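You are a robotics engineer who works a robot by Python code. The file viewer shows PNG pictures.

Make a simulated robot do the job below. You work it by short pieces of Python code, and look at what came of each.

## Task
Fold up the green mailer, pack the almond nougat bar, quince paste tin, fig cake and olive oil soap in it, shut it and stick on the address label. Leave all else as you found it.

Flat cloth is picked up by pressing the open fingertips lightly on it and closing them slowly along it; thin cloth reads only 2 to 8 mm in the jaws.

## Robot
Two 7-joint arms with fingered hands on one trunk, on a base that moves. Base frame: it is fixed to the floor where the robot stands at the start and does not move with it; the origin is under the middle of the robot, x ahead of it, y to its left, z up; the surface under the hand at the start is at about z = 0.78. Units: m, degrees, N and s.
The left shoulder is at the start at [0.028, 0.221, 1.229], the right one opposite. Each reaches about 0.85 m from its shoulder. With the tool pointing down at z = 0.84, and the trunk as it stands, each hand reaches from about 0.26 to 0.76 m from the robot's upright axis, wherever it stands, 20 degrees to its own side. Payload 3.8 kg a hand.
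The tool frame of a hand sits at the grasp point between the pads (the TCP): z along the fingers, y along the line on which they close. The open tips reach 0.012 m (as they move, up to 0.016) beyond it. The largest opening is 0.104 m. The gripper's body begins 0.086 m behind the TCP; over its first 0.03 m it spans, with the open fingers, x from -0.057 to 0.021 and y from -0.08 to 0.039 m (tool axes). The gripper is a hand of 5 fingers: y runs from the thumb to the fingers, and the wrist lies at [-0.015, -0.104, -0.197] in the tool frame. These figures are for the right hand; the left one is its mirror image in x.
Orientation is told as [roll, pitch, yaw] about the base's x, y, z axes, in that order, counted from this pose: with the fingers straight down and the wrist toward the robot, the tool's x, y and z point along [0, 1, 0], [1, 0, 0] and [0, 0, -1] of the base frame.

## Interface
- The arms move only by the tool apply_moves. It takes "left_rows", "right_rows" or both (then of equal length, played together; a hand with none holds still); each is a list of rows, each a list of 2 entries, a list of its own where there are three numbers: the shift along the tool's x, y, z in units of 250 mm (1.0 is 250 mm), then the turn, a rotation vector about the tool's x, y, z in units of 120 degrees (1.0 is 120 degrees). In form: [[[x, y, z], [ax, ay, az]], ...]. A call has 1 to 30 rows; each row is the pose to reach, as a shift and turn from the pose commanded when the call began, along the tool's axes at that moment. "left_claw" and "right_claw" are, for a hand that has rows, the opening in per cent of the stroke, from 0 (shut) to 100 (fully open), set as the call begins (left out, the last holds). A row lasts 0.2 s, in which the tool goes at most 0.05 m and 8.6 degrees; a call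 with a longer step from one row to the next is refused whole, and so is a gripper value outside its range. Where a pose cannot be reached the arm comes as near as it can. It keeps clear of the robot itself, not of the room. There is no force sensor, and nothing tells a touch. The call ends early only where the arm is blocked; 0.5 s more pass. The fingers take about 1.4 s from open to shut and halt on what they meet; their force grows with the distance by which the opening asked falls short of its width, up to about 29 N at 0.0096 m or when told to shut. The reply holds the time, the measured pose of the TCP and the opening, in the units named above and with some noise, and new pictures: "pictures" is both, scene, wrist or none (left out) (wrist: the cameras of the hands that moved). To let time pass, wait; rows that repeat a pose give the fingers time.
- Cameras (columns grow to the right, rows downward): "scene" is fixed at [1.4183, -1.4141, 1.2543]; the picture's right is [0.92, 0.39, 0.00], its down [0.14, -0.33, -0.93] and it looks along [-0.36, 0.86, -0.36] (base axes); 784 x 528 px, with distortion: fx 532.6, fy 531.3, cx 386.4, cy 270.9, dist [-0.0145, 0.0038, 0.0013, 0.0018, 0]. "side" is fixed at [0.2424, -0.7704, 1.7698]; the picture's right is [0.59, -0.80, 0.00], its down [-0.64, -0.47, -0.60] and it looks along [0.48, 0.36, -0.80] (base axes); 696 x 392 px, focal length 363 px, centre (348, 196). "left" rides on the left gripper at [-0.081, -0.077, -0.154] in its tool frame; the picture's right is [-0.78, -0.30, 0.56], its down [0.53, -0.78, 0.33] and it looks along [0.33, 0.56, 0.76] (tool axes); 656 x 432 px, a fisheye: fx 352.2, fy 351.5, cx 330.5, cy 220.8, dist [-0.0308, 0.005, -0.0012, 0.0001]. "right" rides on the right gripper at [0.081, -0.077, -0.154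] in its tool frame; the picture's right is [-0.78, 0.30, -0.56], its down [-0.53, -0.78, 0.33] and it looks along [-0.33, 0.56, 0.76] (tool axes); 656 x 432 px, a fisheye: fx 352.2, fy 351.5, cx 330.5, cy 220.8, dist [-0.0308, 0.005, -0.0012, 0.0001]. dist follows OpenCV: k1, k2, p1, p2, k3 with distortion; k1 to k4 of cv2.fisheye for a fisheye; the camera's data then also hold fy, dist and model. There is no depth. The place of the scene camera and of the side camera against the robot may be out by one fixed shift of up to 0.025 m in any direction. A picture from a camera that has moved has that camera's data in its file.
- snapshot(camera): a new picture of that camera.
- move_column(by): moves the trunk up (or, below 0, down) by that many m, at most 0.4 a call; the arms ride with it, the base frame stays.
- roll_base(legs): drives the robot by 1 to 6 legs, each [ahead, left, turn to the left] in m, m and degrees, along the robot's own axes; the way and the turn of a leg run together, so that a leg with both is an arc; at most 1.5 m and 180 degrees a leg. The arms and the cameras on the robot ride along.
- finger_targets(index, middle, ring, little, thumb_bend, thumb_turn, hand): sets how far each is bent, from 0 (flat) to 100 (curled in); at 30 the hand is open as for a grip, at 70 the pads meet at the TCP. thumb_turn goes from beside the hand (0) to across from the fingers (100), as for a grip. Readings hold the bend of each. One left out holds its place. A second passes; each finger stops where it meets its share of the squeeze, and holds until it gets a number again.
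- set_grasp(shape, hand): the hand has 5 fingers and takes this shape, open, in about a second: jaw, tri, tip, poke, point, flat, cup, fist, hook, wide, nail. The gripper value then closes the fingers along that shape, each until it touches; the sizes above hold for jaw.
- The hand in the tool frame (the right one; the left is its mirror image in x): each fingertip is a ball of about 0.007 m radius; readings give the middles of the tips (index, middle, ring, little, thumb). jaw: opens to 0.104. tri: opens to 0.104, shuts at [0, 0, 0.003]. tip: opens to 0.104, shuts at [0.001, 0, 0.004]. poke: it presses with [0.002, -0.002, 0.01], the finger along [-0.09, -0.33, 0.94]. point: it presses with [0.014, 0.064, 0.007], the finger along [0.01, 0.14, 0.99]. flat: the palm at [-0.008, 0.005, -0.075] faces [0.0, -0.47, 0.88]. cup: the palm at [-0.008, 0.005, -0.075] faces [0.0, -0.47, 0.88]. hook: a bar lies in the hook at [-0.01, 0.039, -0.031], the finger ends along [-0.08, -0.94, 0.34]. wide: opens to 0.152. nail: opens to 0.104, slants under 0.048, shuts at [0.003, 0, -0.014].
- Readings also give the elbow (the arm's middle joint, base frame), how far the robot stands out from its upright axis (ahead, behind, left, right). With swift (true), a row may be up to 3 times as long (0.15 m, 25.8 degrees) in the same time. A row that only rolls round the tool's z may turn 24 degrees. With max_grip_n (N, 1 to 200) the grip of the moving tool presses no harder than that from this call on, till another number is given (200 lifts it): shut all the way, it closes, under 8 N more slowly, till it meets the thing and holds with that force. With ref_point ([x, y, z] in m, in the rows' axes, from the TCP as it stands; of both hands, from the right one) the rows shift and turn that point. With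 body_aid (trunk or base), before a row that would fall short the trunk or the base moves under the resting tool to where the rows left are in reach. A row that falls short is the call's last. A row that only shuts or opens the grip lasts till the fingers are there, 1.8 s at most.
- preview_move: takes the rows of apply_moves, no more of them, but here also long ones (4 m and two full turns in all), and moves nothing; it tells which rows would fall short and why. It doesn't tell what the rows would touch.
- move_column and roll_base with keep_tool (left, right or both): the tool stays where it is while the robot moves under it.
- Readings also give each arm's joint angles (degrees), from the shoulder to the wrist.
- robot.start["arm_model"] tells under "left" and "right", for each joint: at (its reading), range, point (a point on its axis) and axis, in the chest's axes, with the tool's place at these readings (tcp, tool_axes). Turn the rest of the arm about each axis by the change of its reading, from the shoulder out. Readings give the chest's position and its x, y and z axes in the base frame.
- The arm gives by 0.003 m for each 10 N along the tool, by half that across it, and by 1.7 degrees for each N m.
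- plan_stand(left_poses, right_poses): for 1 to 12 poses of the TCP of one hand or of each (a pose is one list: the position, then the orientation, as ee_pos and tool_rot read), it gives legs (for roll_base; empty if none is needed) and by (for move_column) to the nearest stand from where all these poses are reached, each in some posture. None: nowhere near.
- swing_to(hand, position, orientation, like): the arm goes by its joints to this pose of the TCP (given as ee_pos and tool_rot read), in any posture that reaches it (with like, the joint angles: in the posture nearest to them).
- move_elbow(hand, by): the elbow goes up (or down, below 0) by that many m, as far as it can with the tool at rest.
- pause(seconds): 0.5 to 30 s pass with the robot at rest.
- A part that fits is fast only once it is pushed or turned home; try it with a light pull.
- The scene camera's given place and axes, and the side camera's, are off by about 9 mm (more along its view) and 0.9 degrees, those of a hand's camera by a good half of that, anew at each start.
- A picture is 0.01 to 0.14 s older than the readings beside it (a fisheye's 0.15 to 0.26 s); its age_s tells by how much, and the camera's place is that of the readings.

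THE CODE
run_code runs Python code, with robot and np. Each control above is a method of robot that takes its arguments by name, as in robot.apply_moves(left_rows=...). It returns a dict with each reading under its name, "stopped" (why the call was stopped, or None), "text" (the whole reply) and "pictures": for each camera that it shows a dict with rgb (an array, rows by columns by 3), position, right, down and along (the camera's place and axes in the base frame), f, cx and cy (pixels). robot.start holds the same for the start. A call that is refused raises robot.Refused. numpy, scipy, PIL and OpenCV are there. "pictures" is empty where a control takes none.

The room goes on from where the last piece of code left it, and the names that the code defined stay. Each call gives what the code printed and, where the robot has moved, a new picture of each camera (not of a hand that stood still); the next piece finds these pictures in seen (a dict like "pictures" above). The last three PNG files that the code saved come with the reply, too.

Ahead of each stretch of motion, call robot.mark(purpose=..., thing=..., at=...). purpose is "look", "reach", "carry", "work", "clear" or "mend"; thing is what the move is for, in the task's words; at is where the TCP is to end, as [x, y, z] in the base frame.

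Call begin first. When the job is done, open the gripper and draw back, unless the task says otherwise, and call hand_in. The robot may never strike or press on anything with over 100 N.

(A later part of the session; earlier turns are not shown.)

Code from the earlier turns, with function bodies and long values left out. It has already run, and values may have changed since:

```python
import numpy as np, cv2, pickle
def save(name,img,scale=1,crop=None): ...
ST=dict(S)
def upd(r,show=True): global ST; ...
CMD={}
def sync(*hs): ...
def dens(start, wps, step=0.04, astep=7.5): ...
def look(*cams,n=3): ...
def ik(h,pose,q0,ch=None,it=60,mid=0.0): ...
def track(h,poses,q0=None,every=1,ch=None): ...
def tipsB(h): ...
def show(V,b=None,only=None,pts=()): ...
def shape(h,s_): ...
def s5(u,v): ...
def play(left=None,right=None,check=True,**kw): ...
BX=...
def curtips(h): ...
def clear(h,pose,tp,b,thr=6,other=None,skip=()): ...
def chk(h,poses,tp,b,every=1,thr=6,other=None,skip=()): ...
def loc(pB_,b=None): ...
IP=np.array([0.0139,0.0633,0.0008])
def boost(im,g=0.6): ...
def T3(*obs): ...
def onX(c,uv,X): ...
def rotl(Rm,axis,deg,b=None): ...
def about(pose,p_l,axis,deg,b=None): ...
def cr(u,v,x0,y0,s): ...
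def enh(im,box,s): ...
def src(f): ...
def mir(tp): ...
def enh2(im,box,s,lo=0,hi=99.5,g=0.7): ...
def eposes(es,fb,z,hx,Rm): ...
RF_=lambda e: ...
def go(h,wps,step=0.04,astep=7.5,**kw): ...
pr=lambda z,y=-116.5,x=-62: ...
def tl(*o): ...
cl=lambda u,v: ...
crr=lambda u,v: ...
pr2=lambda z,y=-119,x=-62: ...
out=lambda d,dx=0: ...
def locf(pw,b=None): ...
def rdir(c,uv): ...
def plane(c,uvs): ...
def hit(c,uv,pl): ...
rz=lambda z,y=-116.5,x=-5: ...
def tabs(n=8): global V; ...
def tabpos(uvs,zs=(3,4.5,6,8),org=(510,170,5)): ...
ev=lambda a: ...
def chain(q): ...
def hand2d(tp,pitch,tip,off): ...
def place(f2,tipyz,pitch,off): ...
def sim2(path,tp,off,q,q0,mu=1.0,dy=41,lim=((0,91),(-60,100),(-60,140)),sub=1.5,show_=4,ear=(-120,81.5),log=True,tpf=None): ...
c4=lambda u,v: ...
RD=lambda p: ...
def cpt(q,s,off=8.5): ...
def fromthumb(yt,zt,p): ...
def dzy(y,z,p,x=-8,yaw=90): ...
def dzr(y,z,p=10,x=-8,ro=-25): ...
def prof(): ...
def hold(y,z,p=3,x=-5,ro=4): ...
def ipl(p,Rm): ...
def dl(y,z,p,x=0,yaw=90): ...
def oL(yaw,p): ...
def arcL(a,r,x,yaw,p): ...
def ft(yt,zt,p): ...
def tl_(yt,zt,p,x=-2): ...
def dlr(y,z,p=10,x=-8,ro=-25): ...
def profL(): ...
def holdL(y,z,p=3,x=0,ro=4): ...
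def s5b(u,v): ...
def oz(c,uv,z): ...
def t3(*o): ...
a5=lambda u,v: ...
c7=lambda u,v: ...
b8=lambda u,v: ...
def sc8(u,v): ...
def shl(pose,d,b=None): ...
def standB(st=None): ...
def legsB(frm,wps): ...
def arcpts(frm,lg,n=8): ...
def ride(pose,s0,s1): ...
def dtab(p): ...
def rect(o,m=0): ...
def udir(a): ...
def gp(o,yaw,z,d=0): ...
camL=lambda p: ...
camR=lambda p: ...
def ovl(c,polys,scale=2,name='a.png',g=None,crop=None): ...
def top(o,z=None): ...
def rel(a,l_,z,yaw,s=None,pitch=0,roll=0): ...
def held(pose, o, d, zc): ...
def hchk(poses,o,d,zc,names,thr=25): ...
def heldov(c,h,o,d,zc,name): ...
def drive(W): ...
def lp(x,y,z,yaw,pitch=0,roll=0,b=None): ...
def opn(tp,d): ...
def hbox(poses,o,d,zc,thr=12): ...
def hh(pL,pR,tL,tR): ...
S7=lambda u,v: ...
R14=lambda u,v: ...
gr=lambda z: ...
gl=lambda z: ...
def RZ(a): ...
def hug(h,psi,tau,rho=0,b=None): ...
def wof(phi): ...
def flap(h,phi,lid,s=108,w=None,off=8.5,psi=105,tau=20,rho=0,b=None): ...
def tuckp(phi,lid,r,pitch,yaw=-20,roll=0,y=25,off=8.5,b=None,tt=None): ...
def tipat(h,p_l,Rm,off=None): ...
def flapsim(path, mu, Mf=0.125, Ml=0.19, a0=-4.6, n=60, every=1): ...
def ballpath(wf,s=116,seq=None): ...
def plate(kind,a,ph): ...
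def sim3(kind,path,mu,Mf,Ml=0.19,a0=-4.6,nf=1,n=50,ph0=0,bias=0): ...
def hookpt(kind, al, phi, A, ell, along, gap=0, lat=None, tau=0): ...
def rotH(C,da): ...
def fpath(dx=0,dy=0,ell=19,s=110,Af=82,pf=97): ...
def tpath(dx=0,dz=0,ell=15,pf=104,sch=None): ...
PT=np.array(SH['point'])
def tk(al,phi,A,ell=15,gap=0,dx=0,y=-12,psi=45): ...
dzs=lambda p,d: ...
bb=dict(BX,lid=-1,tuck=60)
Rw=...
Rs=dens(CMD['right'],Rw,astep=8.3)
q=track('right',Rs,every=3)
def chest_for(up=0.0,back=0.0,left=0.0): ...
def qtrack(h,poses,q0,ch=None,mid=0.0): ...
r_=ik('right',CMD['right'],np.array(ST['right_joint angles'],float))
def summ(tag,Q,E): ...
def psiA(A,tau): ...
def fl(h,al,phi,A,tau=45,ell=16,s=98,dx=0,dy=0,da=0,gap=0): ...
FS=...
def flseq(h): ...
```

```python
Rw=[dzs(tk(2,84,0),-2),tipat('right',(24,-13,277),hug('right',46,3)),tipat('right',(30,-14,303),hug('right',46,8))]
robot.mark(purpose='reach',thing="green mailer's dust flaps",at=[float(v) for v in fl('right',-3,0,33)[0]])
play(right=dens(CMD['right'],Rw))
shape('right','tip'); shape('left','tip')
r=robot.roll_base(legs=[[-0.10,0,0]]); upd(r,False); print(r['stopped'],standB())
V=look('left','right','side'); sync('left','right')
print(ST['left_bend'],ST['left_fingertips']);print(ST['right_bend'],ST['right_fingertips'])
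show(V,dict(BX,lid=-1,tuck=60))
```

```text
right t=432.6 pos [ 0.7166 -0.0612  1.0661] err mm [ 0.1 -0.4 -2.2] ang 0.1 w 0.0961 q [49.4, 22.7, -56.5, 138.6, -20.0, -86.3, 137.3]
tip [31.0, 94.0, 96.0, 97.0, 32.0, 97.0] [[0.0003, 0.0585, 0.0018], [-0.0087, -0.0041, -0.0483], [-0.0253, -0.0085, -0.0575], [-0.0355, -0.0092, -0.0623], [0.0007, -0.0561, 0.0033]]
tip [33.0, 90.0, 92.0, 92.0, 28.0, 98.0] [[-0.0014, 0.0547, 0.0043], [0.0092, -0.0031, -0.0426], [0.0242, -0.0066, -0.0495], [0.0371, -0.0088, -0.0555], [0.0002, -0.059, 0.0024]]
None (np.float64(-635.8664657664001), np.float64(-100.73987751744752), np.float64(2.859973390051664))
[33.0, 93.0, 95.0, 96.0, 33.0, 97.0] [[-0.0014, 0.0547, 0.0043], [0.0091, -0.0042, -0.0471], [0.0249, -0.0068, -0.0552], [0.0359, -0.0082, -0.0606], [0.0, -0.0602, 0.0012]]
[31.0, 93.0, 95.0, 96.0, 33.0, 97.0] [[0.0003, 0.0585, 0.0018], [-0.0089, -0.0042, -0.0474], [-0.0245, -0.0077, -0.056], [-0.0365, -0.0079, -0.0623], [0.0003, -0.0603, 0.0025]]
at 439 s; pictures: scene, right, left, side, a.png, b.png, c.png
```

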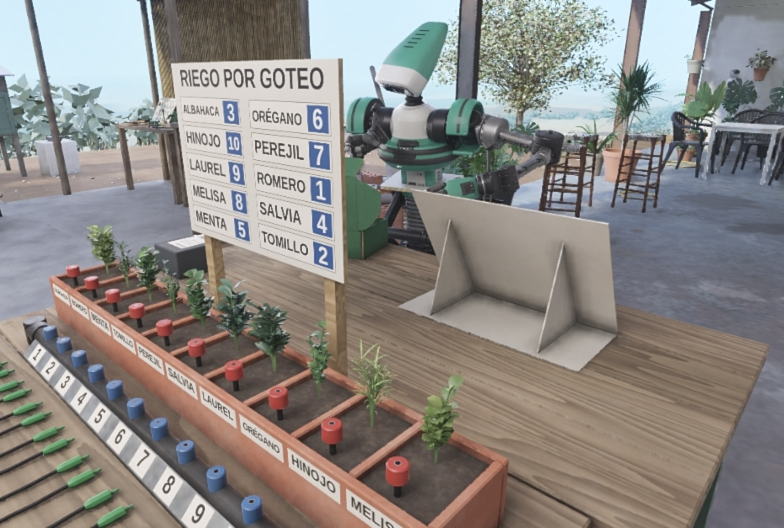

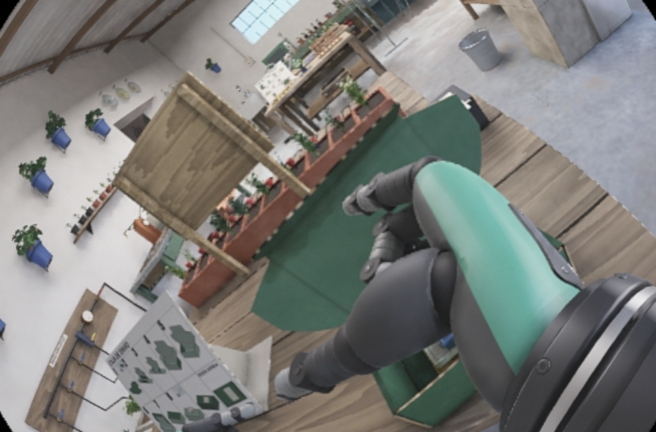

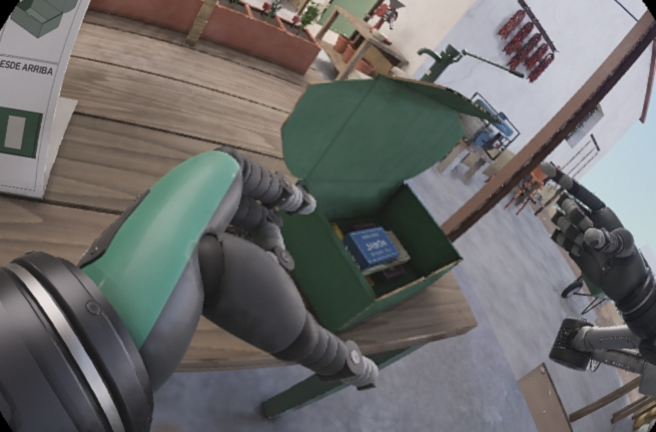

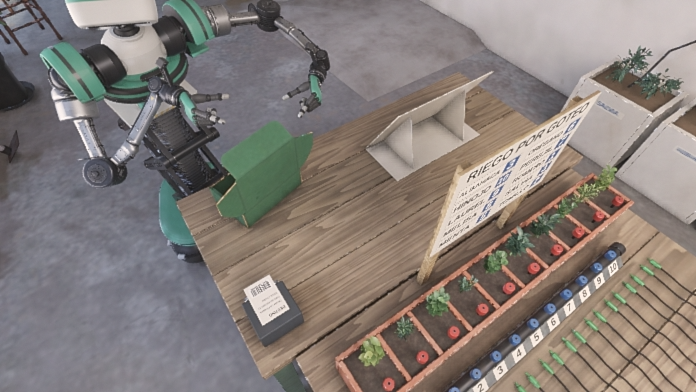

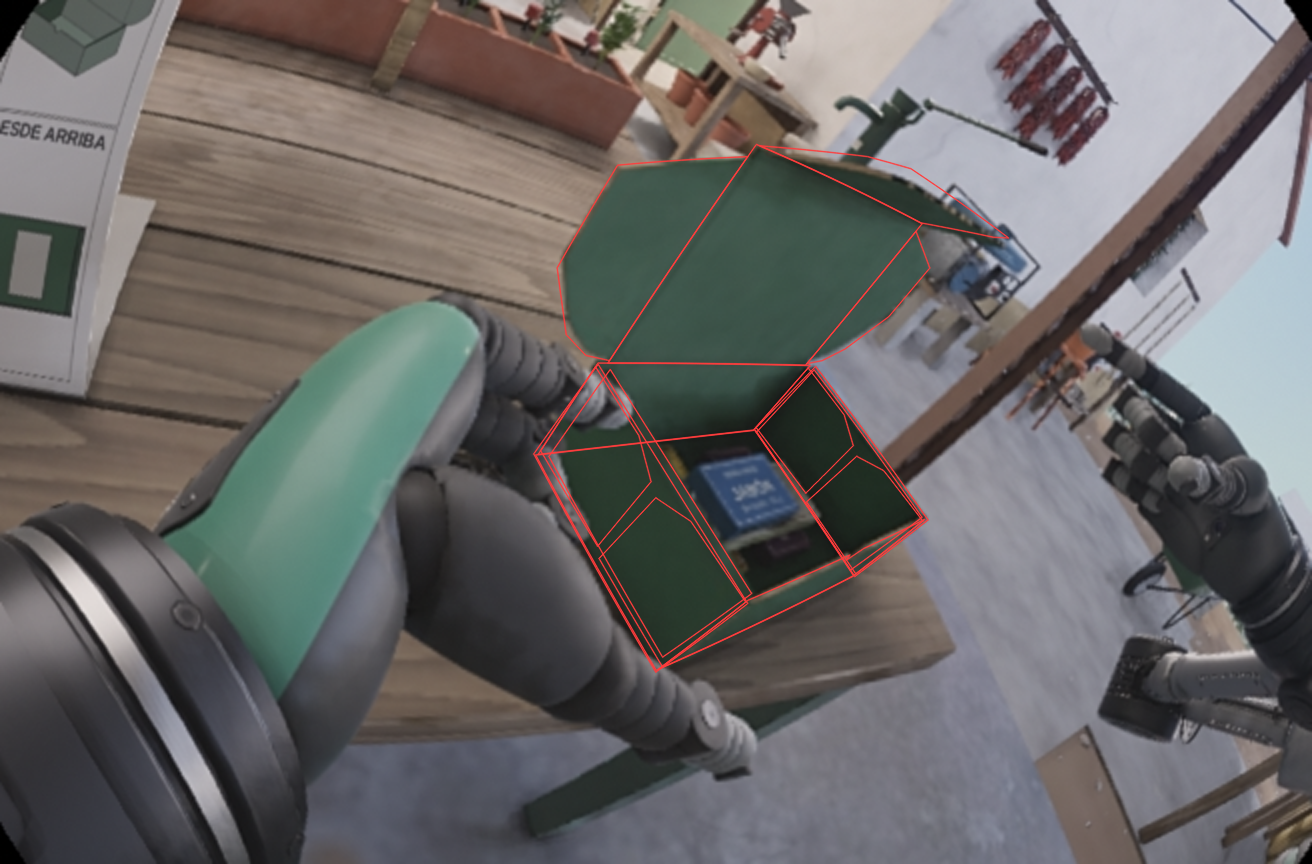

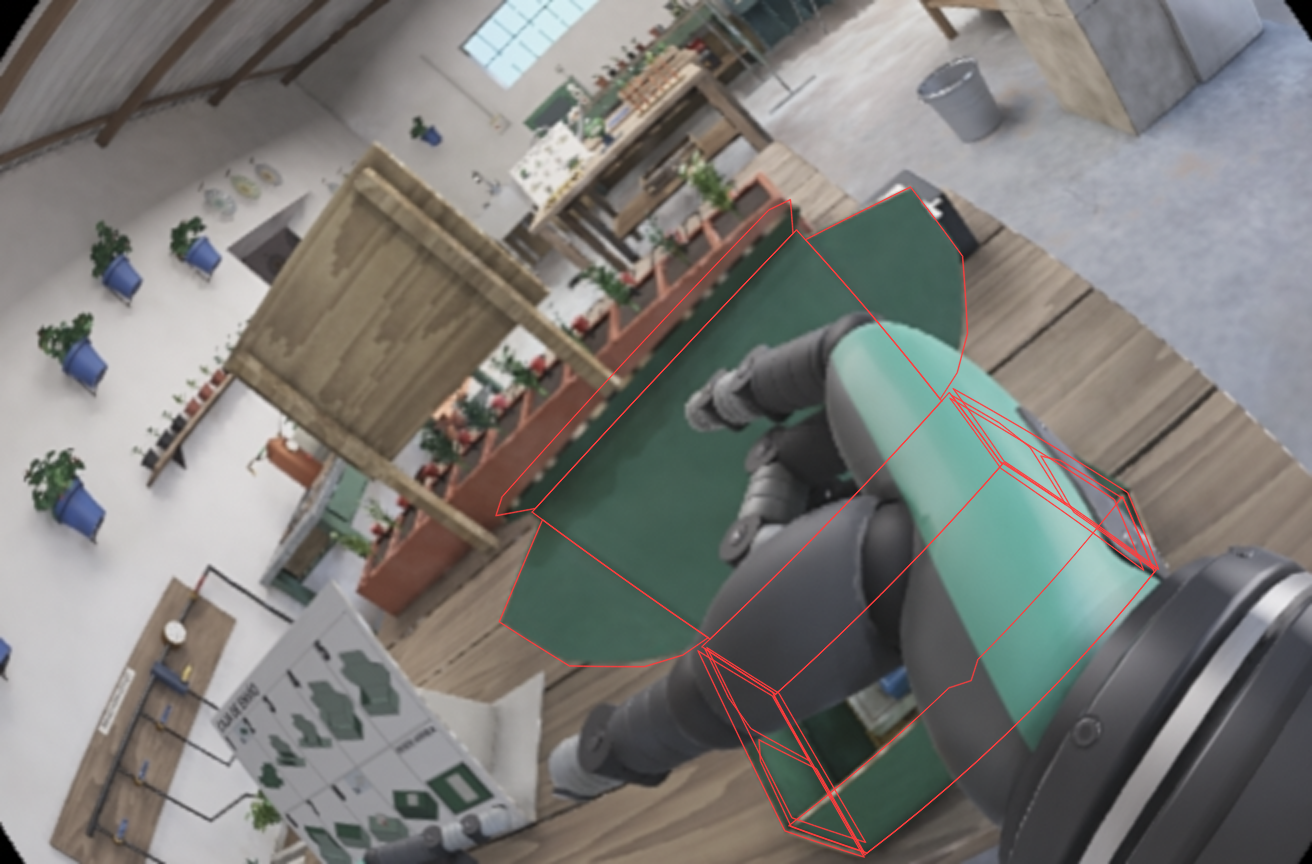

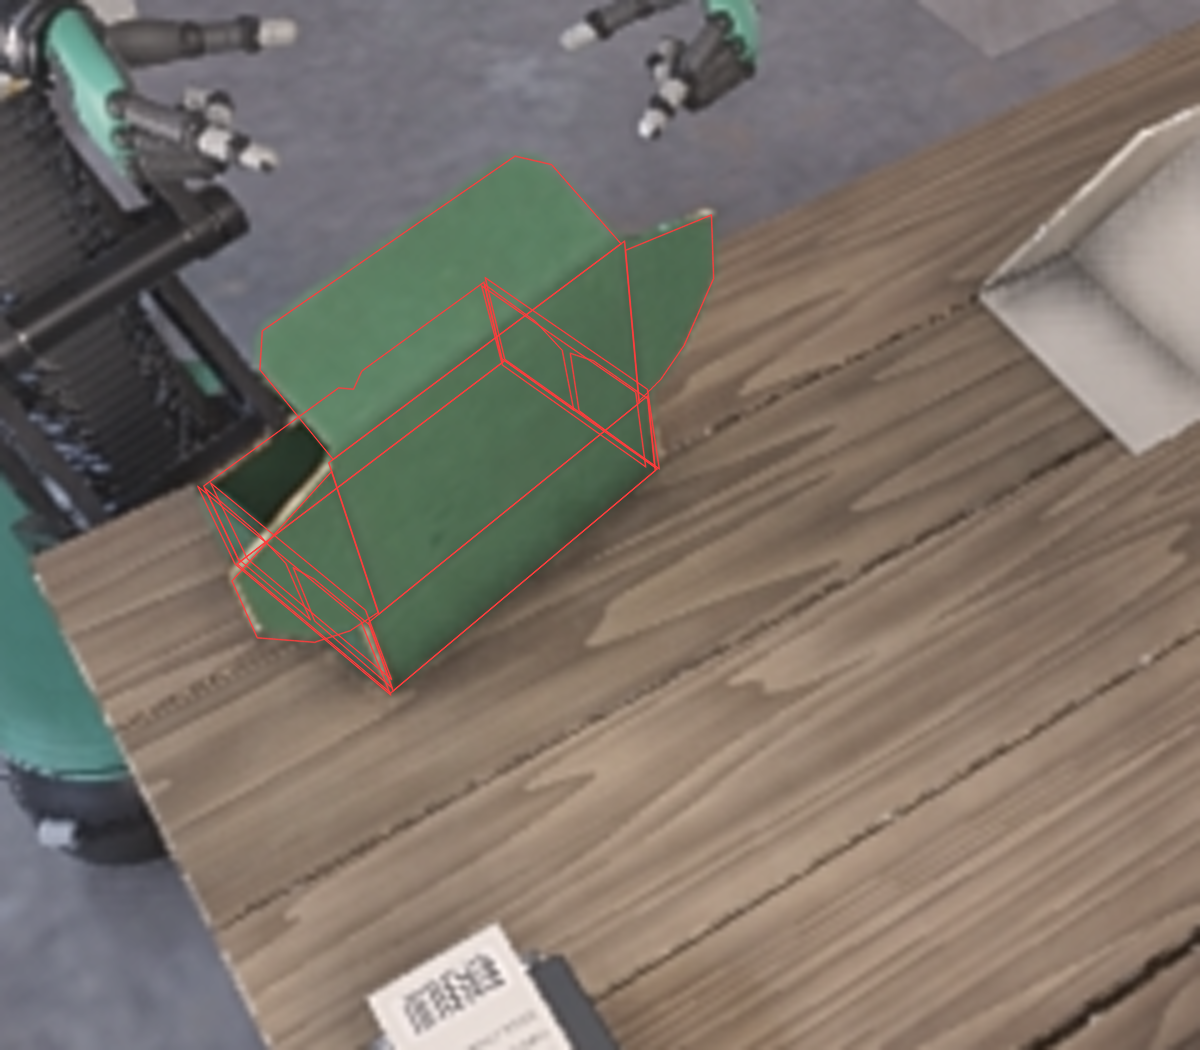

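```python
BX.update(lid=-1.3,tuck=65)
TIPR=curtips('right'); TIPL=curtips('left'); print(np.round(TIPR,1).tolist(),np.round(TIPL,1).tolist())
IP=np.array([0.0003,0.0583,0.002]); IPL=np.array([-0.001,0.0565,0.003])
def psiA(A,tau): return A+3
FS=[(-4,0,33,45),(2,2,33,45),(8,5,33,45),(8,15,33,45),(7,27,33,45),(5,40,35,45),(4,52,42,46),(4,64,54,47),(4,76,66,48),(4,87,78,49),(4,97,88,50)]
def flseq(h): return [fl(h,-4,0,33,dx=4,dy=26),fl(h,-4,0,33,dx=14)]+[fl(h,*v) for v in FS]+[fl(h,4,97,88,50,da=d) for d in (10,20,30,40,46)]
AR=dens(CMD['right'],[tipat('right',(-20,-170,262),hug('right',50,28)),tipat('right',(65,-212,205),hug('right',38,42))]+flseq('right')[:2],astep=8.3)
AL=dens(CMD['left'],[tipat('left',(50,225,190),hug('left',62,42))]+flseq('left')[:2],astep=8.3)
print(len(AR),len(AL))
chk('right',AR,TIPR,BX,thr=12);chk('left',AL,TIPL,BX,thr=12)
for h,A_ in (('right',AR),('left',AL)):
    b_=dens(A_[-1],flseq(h)[2:]); Q,E=qtrack(h,A_+b_,ST[h+'_joint angles']); summ((h,'appr'),Q[:len(A_)],E[:len(A_)]); summ(h,Q[len(A_)-1:],E[len(A_)-1:])
for v in FS: print(v,clear('right',fl('right',*v),TIPR,dict(BX,lid=v[0]+2.7,dR=v[1],dL=v[1]),thr=12),int(hh(fl('left',*v),fl('right',*v),TIPL,TIPR)))
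for d in (30,46): p=fl('right',4,97,88,50,da=d); print(d,np.round(locf(p[0]+p[1]@IP)),clear('right',p,TIPR,dict(BX,lid=6.7+d,dR=97,dL=97),thr=14))
```

```text
[[0.3, 58.5, 1.8], [-8.9, -4.2, -47.4], [-24.5, -7.7, -56.0], [-36.5, -7.9, -62.3], [0.3, -60.3, 2.5]] [[1.4, 54.7, 4.3], [-9.1, -4.2, -47.1], [-24.9, -6.8, -55.2], [-35.9, -8.2, -60.6], [-0.0, -60.2, 1.2]]
11 11
right 10 {'middle1/dR': -4, 'middle2/dR': -4, 'index2/dR': 3, 'index1/dR': 3, 'ring2/dR': 10, 'ring1/dR': 10}
left 10 {'middle1/dL': -3, 'middle2/dL': -3, 'index2/dL': 1, 'index1/dL': 1, 'ring2/dL': 10, 'ring1/dL': 10}
('right', 'appr') err 0.000 q4max 141 q5 -11..27 q6 -83..-71 q7 110..134 maxstep 9
right err 0.000 q4max 120 q5 14..71 q6 -89..-49 q7 52..115 maxstep 9
('left', 'appr') err 0.000 q4max 118 q5 27..152 q6 -77..-26 q7 -3..127 maxstep 30
left err 0.000 q4max 123 q5 26..78 q6 -85..-36 q7 60..133 maxstep 11
(-4, 0, 33, 45) {'index2/dR': -3, 'index1/dR': 4, 'middle1/dR': 10, 'middle2/dR': 10, 'indexT/dR': 10} 163
(2, 2, 33, 45) {'index2/dR': -3, 'index1/dR': 4, 'middle1/dR': 8, 'middle2/dR': 8, 'indexT/dR': 10} 163
(8, 5, 33, 45) {'index2/dR': -2, 'index1/dR': 5, 'middle1/dR': 6, 'middle2/dR': 6, 'indexT/dR': 10} 163
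(8, 15, 33, 45) {'index2/dR': -2, 'index1/dR': 5, 'middle1/dR': 6, 'middle2/dR': 6, 'indexT/dR': 9} 158
(7, 27, 33, 45) {'index2/dR': -2, 'index1/dR': 4, 'middle1/dR': 6, 'middle2/dR': 6, 'indexT/dR': 7} 147
(5, 40, 35, 45) {'index2/dR': -2, 'index1/dR': 4, 'indexT/dR': 5, 'middle1/dR': 7, 'middle2/dR': 7} 134
(4, 52, 42, 46) {'index2/dR': -1, 'indexT/dR': 1, 'index1/dR': 5, 'middle1/dR': 7, 'middle2/dR': 7} 128
(4, 64, 54, 47) {'indexT/dR': 1, 'index2/dR': 2, 'middle1/dR': 8, 'middle2/dR': 8, 'index1/dR': 11} 145
(4, 76, 66, 48) {'indexT/dR': 1, 'index2/dR': 4} 167
(4, 87, 78, 49) {'indexT/dR': 1, 'index2/dR': 5} 196
(4, 97, 88, 50) {'indexT/dR': 1, 'index2/dR': 5} 215
30 [  -8. -116.  140.] {'indexT/dR': 1, 'index2/dR': 4}
46 [ -20. -116.  113.] {'indexT/dR': 1, 'index2/dR': 4}
at 439 s; pictures: none, as the robot has not moved
```

```python
def flg(h,al,phi,A,tau,**k):
    g=2.5 if phi+A<=80 else (1.0 if phi+A<100 else 0)
    return fl(h,al,phi,A,tau,ell=15,gap=g,**k)
pre=lambda h:[flg(h,-4,0,33,45,dx=5,dy=26),flg(h,-4,0,33,45,dx=7,dy=4)]
AR=dens(CMD['right'],[tipat('right',(-20,-170,262),hug('right',50,28)),tipat('right',(65,-214,205),hug('right',38,42))]+pre('right'),astep=8.3)
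AL=dens(CMD['left'],[tipat('left',(50,225,190),hug('left',62,42))]+pre('left'),astep=8.3)
chk('right',AR,TIPR,BX,thr=10);chk('left',AL,TIPL,BX,thr=10)
play(left=AL,right=AR,pad='end')
for h in ('left','right'): print(h,ST[h+'_fingertips'][0],np.round(loc(tipsB(h)[0]),1),np.round(locf(CMD[h][0]+CMD[h][1]@(IP if h=='right' else IPL)),1))
V=look('left','right','side'); show(V,BX)
```

```text
right 10 {'middle2/dR': 5, 'middle1/dR': 5, 'index2/dR': 5, 'index1/dR': 8}
left 10 {'index2/dL': 3, 'index1/dL': 5, 'middle2/dL': 7, 'middle1/dL': 7}
left t=443.8 pos [ 0.8297 -0.164   0.9645] err mm [-0.1  1.3  2.1] ang 0.3 w 0.0952 q [80.9, 44.1, -67.0, 103.3, 26.7, -79.0, 126.6]
right t=443.8 pos [ 0.5375 -0.1449  0.9628] err mm [-0.2  2.6  0.7] ang 0.3 w 0.0987 q [64.5, 32.1, -45.4, 100.8, 15.7, -81.6, 110.5]
left [-0.0017, 0.0547, 0.003] [113.4 189.7 184.7] [115.5 191.5 179.9]
right [0.0003, 0.0585, 0.0018] [ 113.1 -192.   182.9] [ 115.5 -191.5  179.9]
at 444 s; pictures: scene, right, left, side, a.png, b.png, c.png
```

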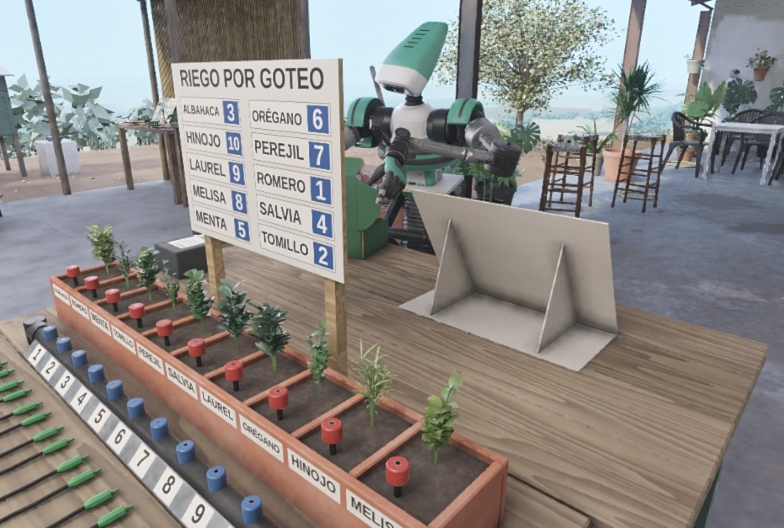

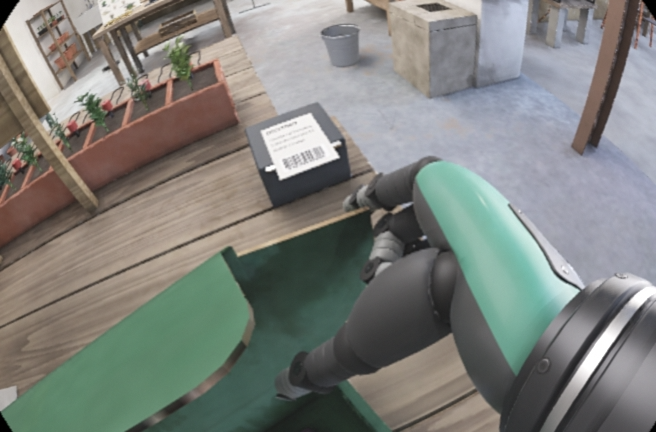

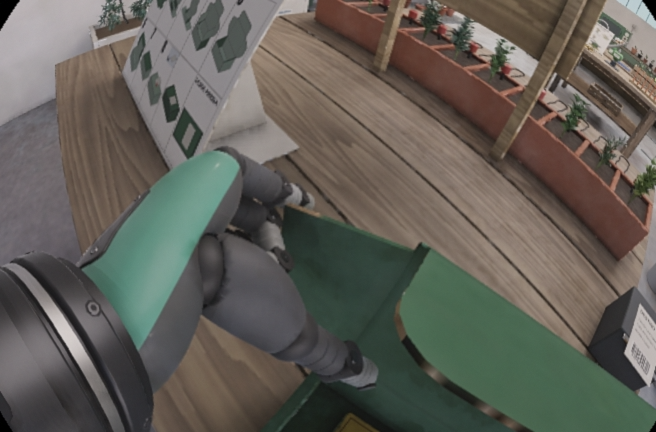

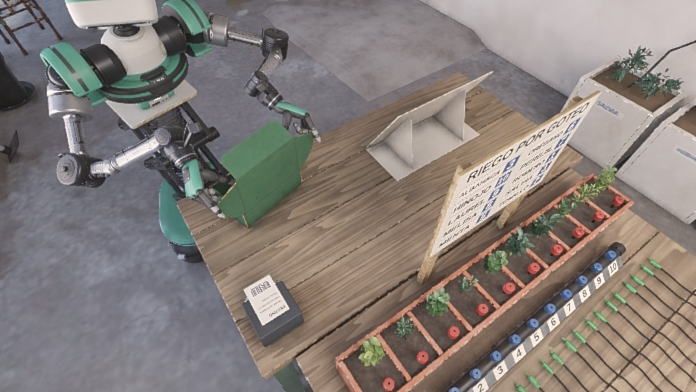

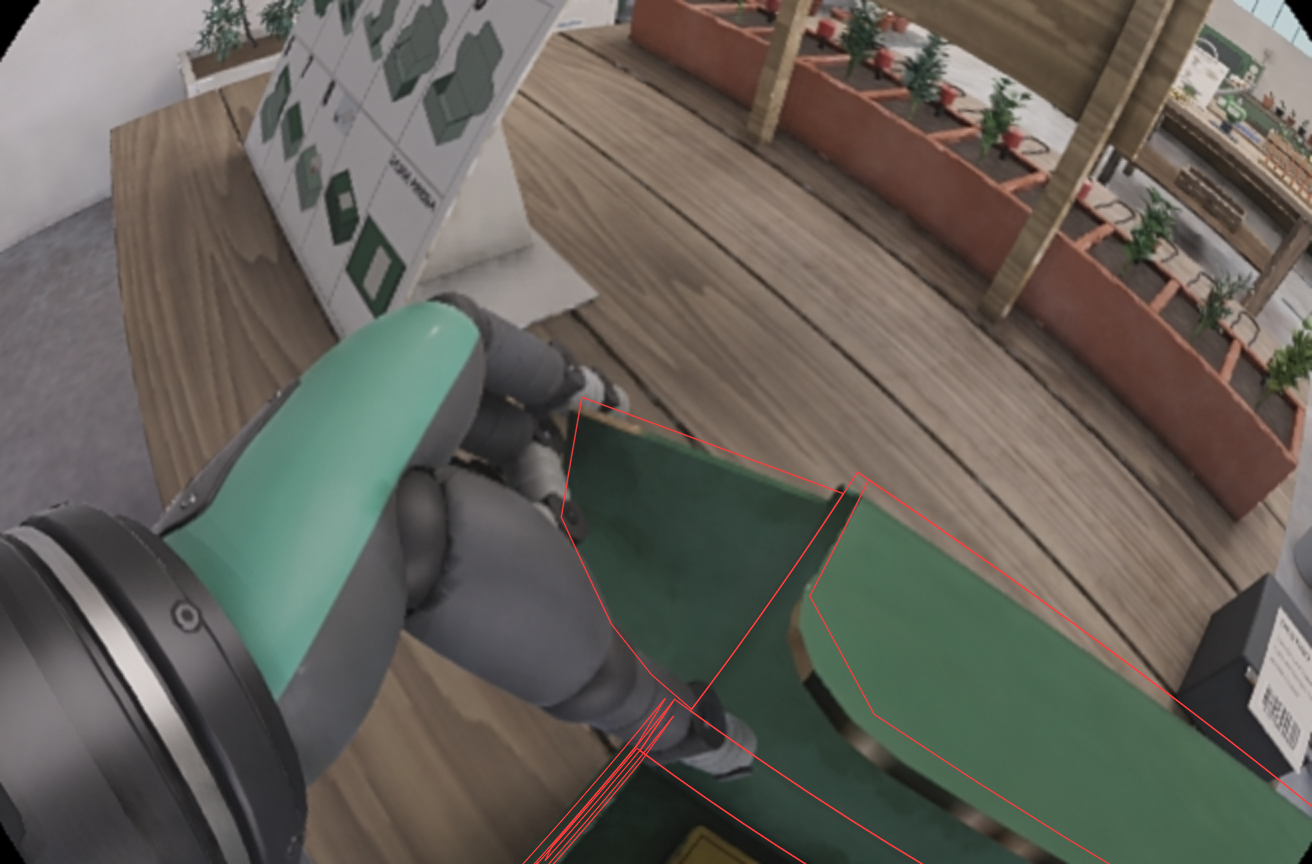

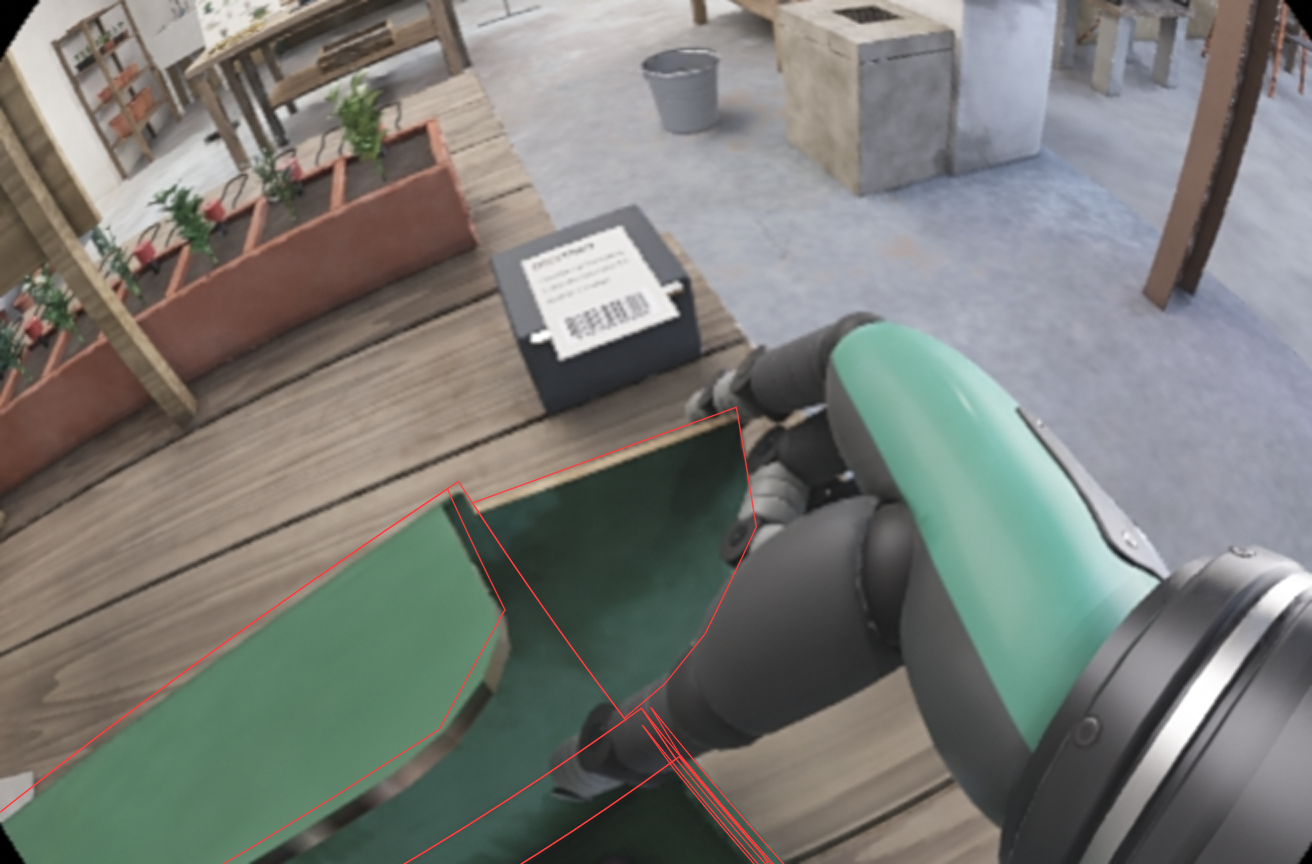

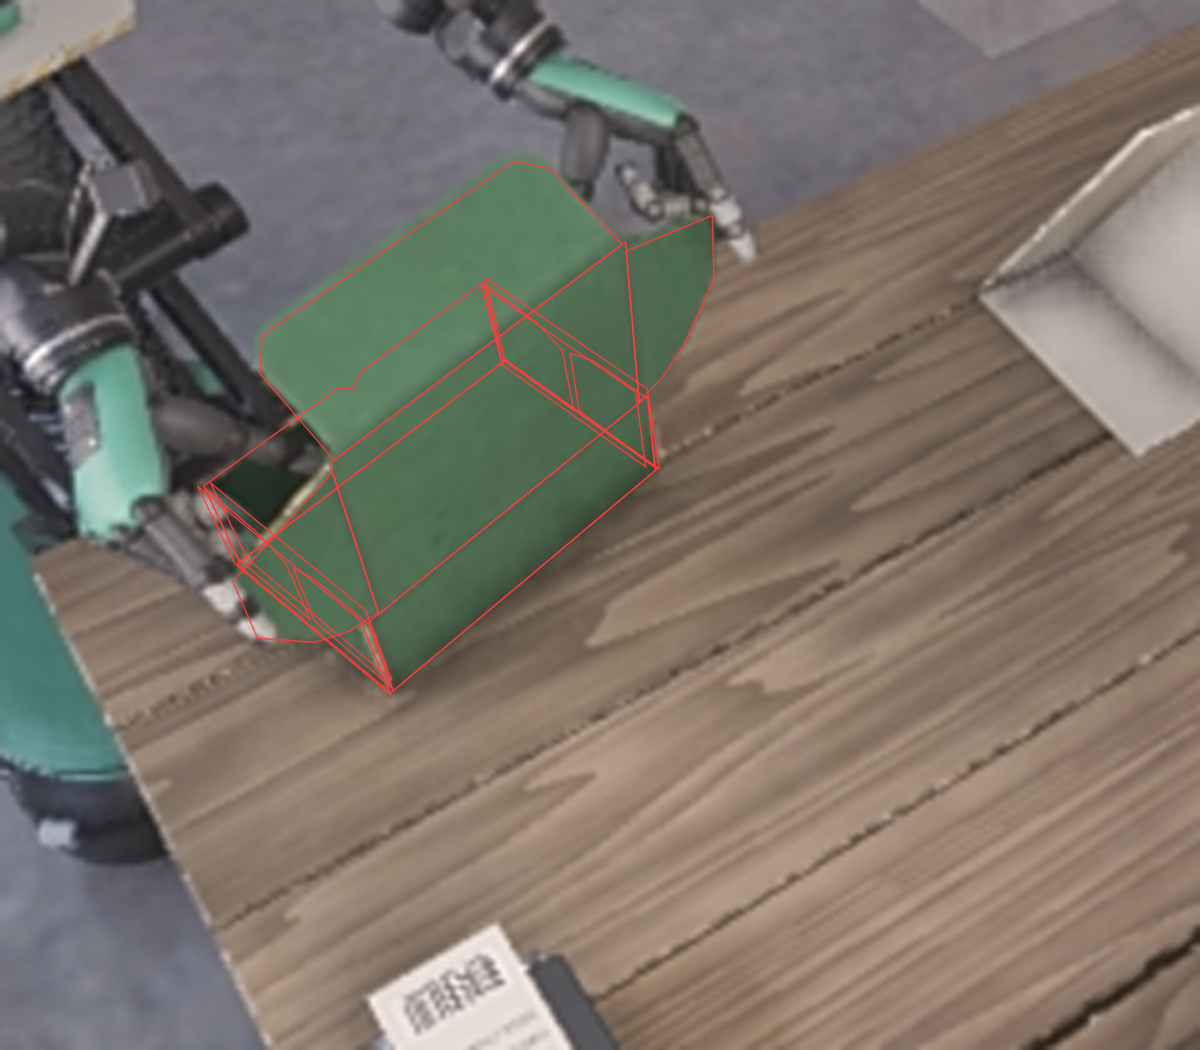

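```python
COR={'left':np.array([1.0,0.5,-3.5]),'right':np.array([1.0,1.5,-2.0])}
def cor(h,p): return shl(p,COR[h])
FL_={h:[cor(h,flg(h,*v)) for v in FS] for h in ('left','right')}
robot.mark(purpose='work',thing="green mailer's dust flaps",at=[float(v) for v in FL_['right'][-1][0]])
play(left=dens(CMD['left'],FL_['left'][:7],astep=8.5),right=dens(CMD['right'],FL_['right'][:7],astep=8.5))
for h in ('left','right'): print(h,ST[h+'_fingertips'][0],np.round(loc(tipsB(h)[0]),1),np.round(locf(CMD[h][0]+CMD[h][1]@(IP if h=='right' else IPL)),1))
V=look('left','right','side'); show(V,dict(BX,lid=6.7,dL=52,dR=52))
```

```text
left t=445.9 pos [ 0.8057 -0.0786  0.9593] err mm [-0.2  0.4  1.9] ang 0.2 w 0.1002 q [77.7, 52.0, -66.6, 121.9, 28.7, -80.8, 127.4]
right t=445.9 pos [ 0.5724 -0.0635  0.9615] err mm [-1.4  1.1  2.8] ang 0.5 w 0.0952 q [58.0, 39.0, -44.3, 119.7, 19.7, -85.7, 110.5]
left [-0.0013, 0.0519, 0.0038] [ 34.1 152.4 178.6] [ 37.3 156.3 175. ]
right [0.0005, 0.0541, 0.003] [  33.6 -152.5  180.9] [  37.3 -154.3  176.5]
at 448 s; pictures: scene, right, left, side, a.png, b.png, c.png
```

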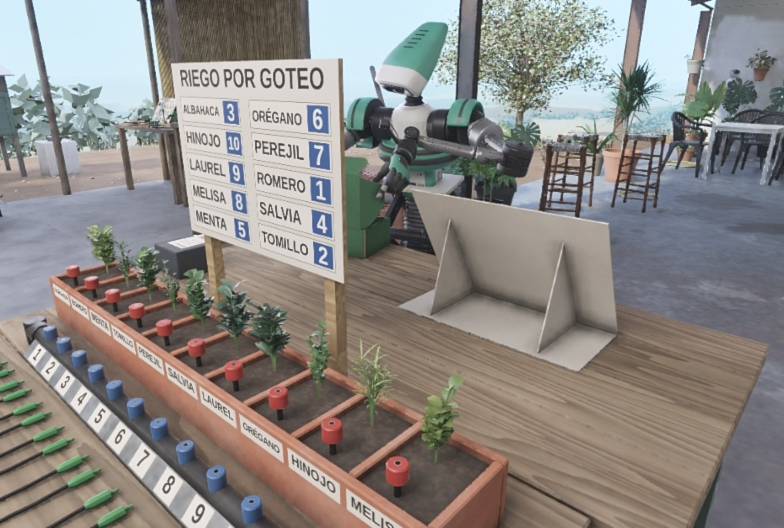

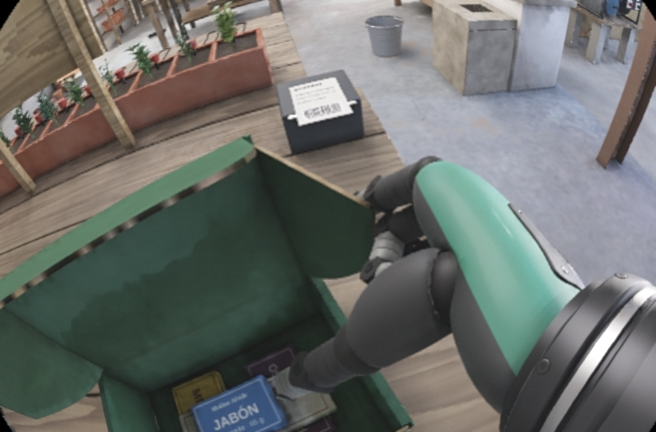

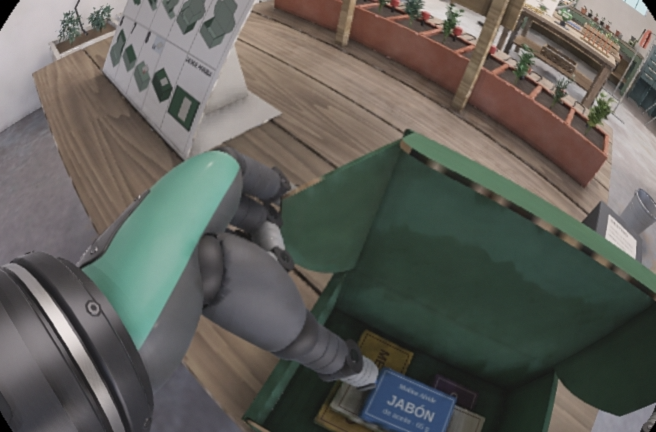

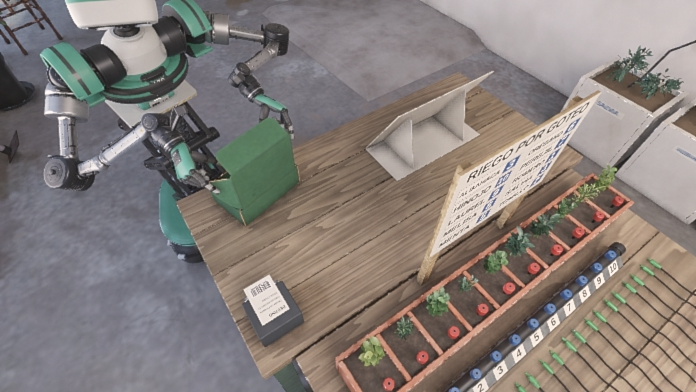

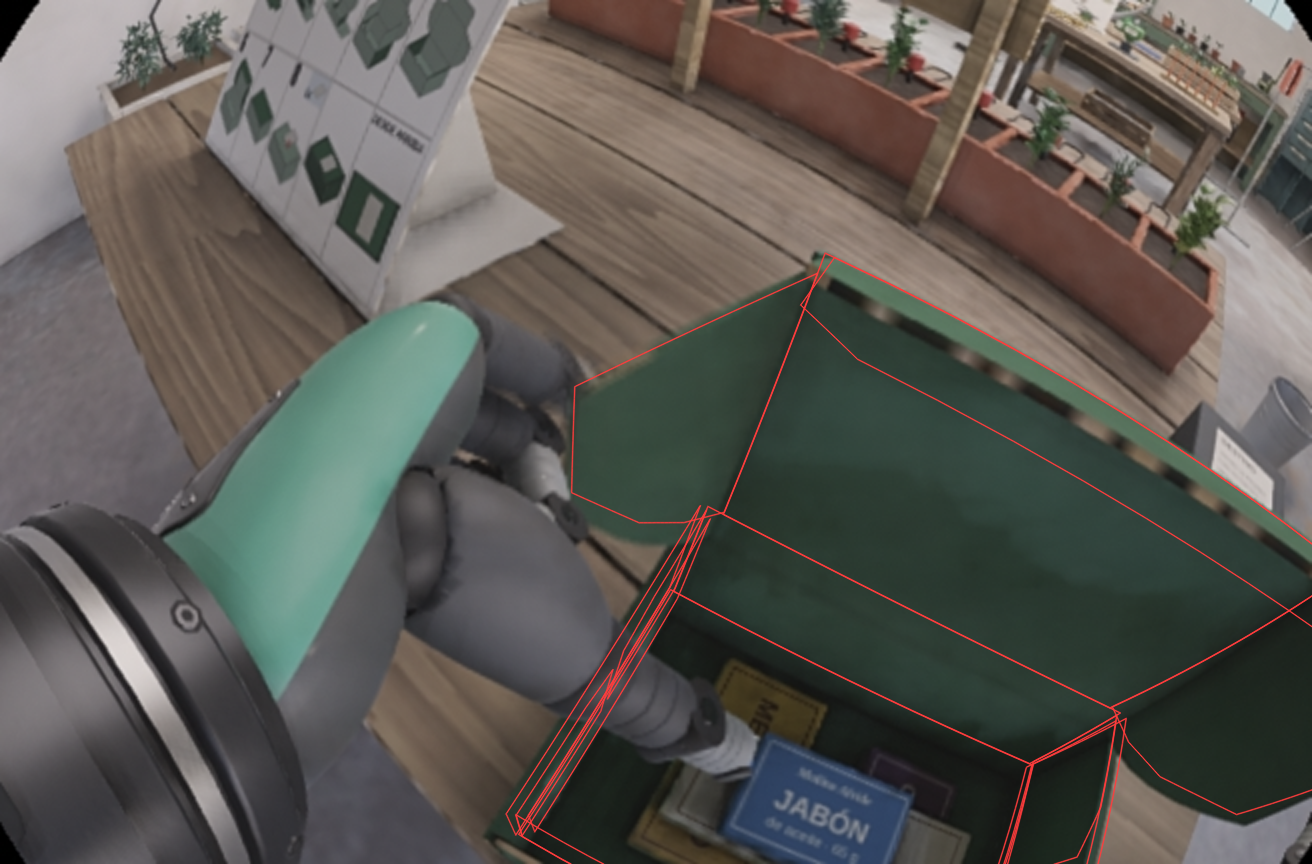

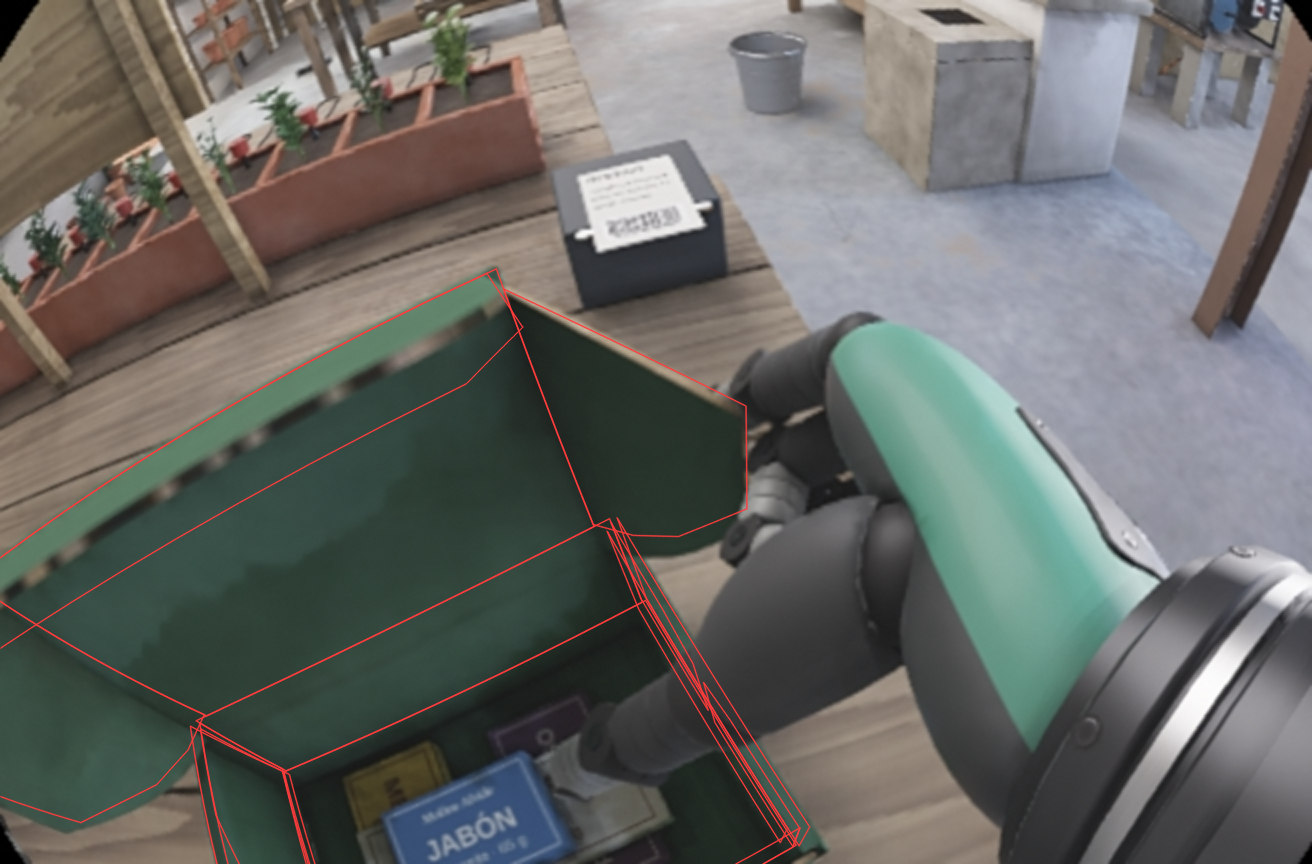

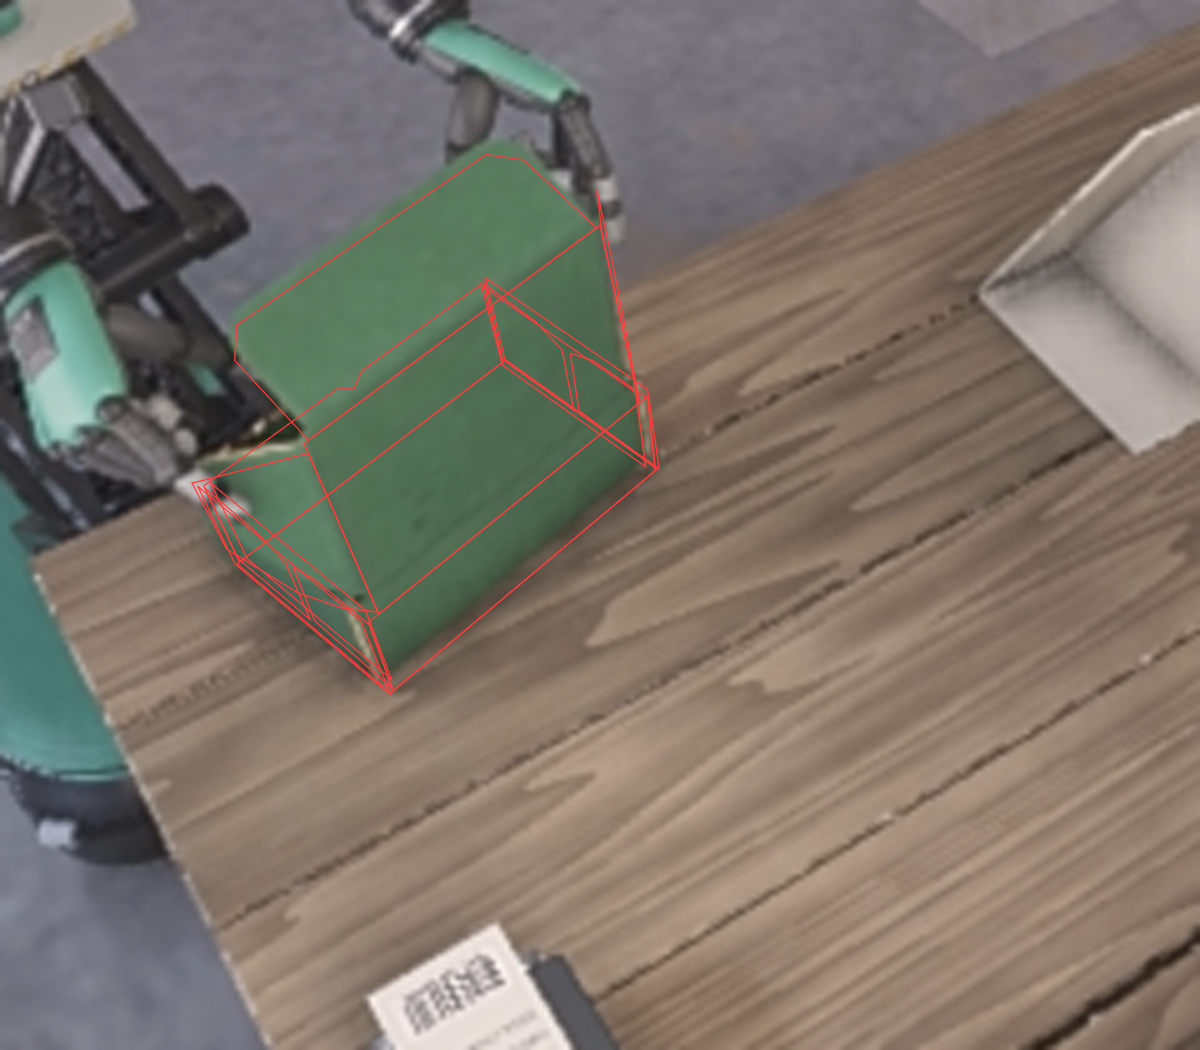

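```python
V=look('left','right','side',n=5)
save('a.png',enh2(V['side']['rgb'],(195,105,315,235),8,0,99.5,0.7))
save('b.png',enh2(V['left']['rgb'],(230,110,470,432),3,0,99.5,0.6))
save('c.png',enh2(V['right']['rgb'],(200,110,440,432),3,0,99.5,0.6))
print(s5(0,0),s5(1200,1050))
```

```text
(169.6, 89.6) (409.6, 299.6)
at 454 s; pictures: a.png, b.png, c.png
```

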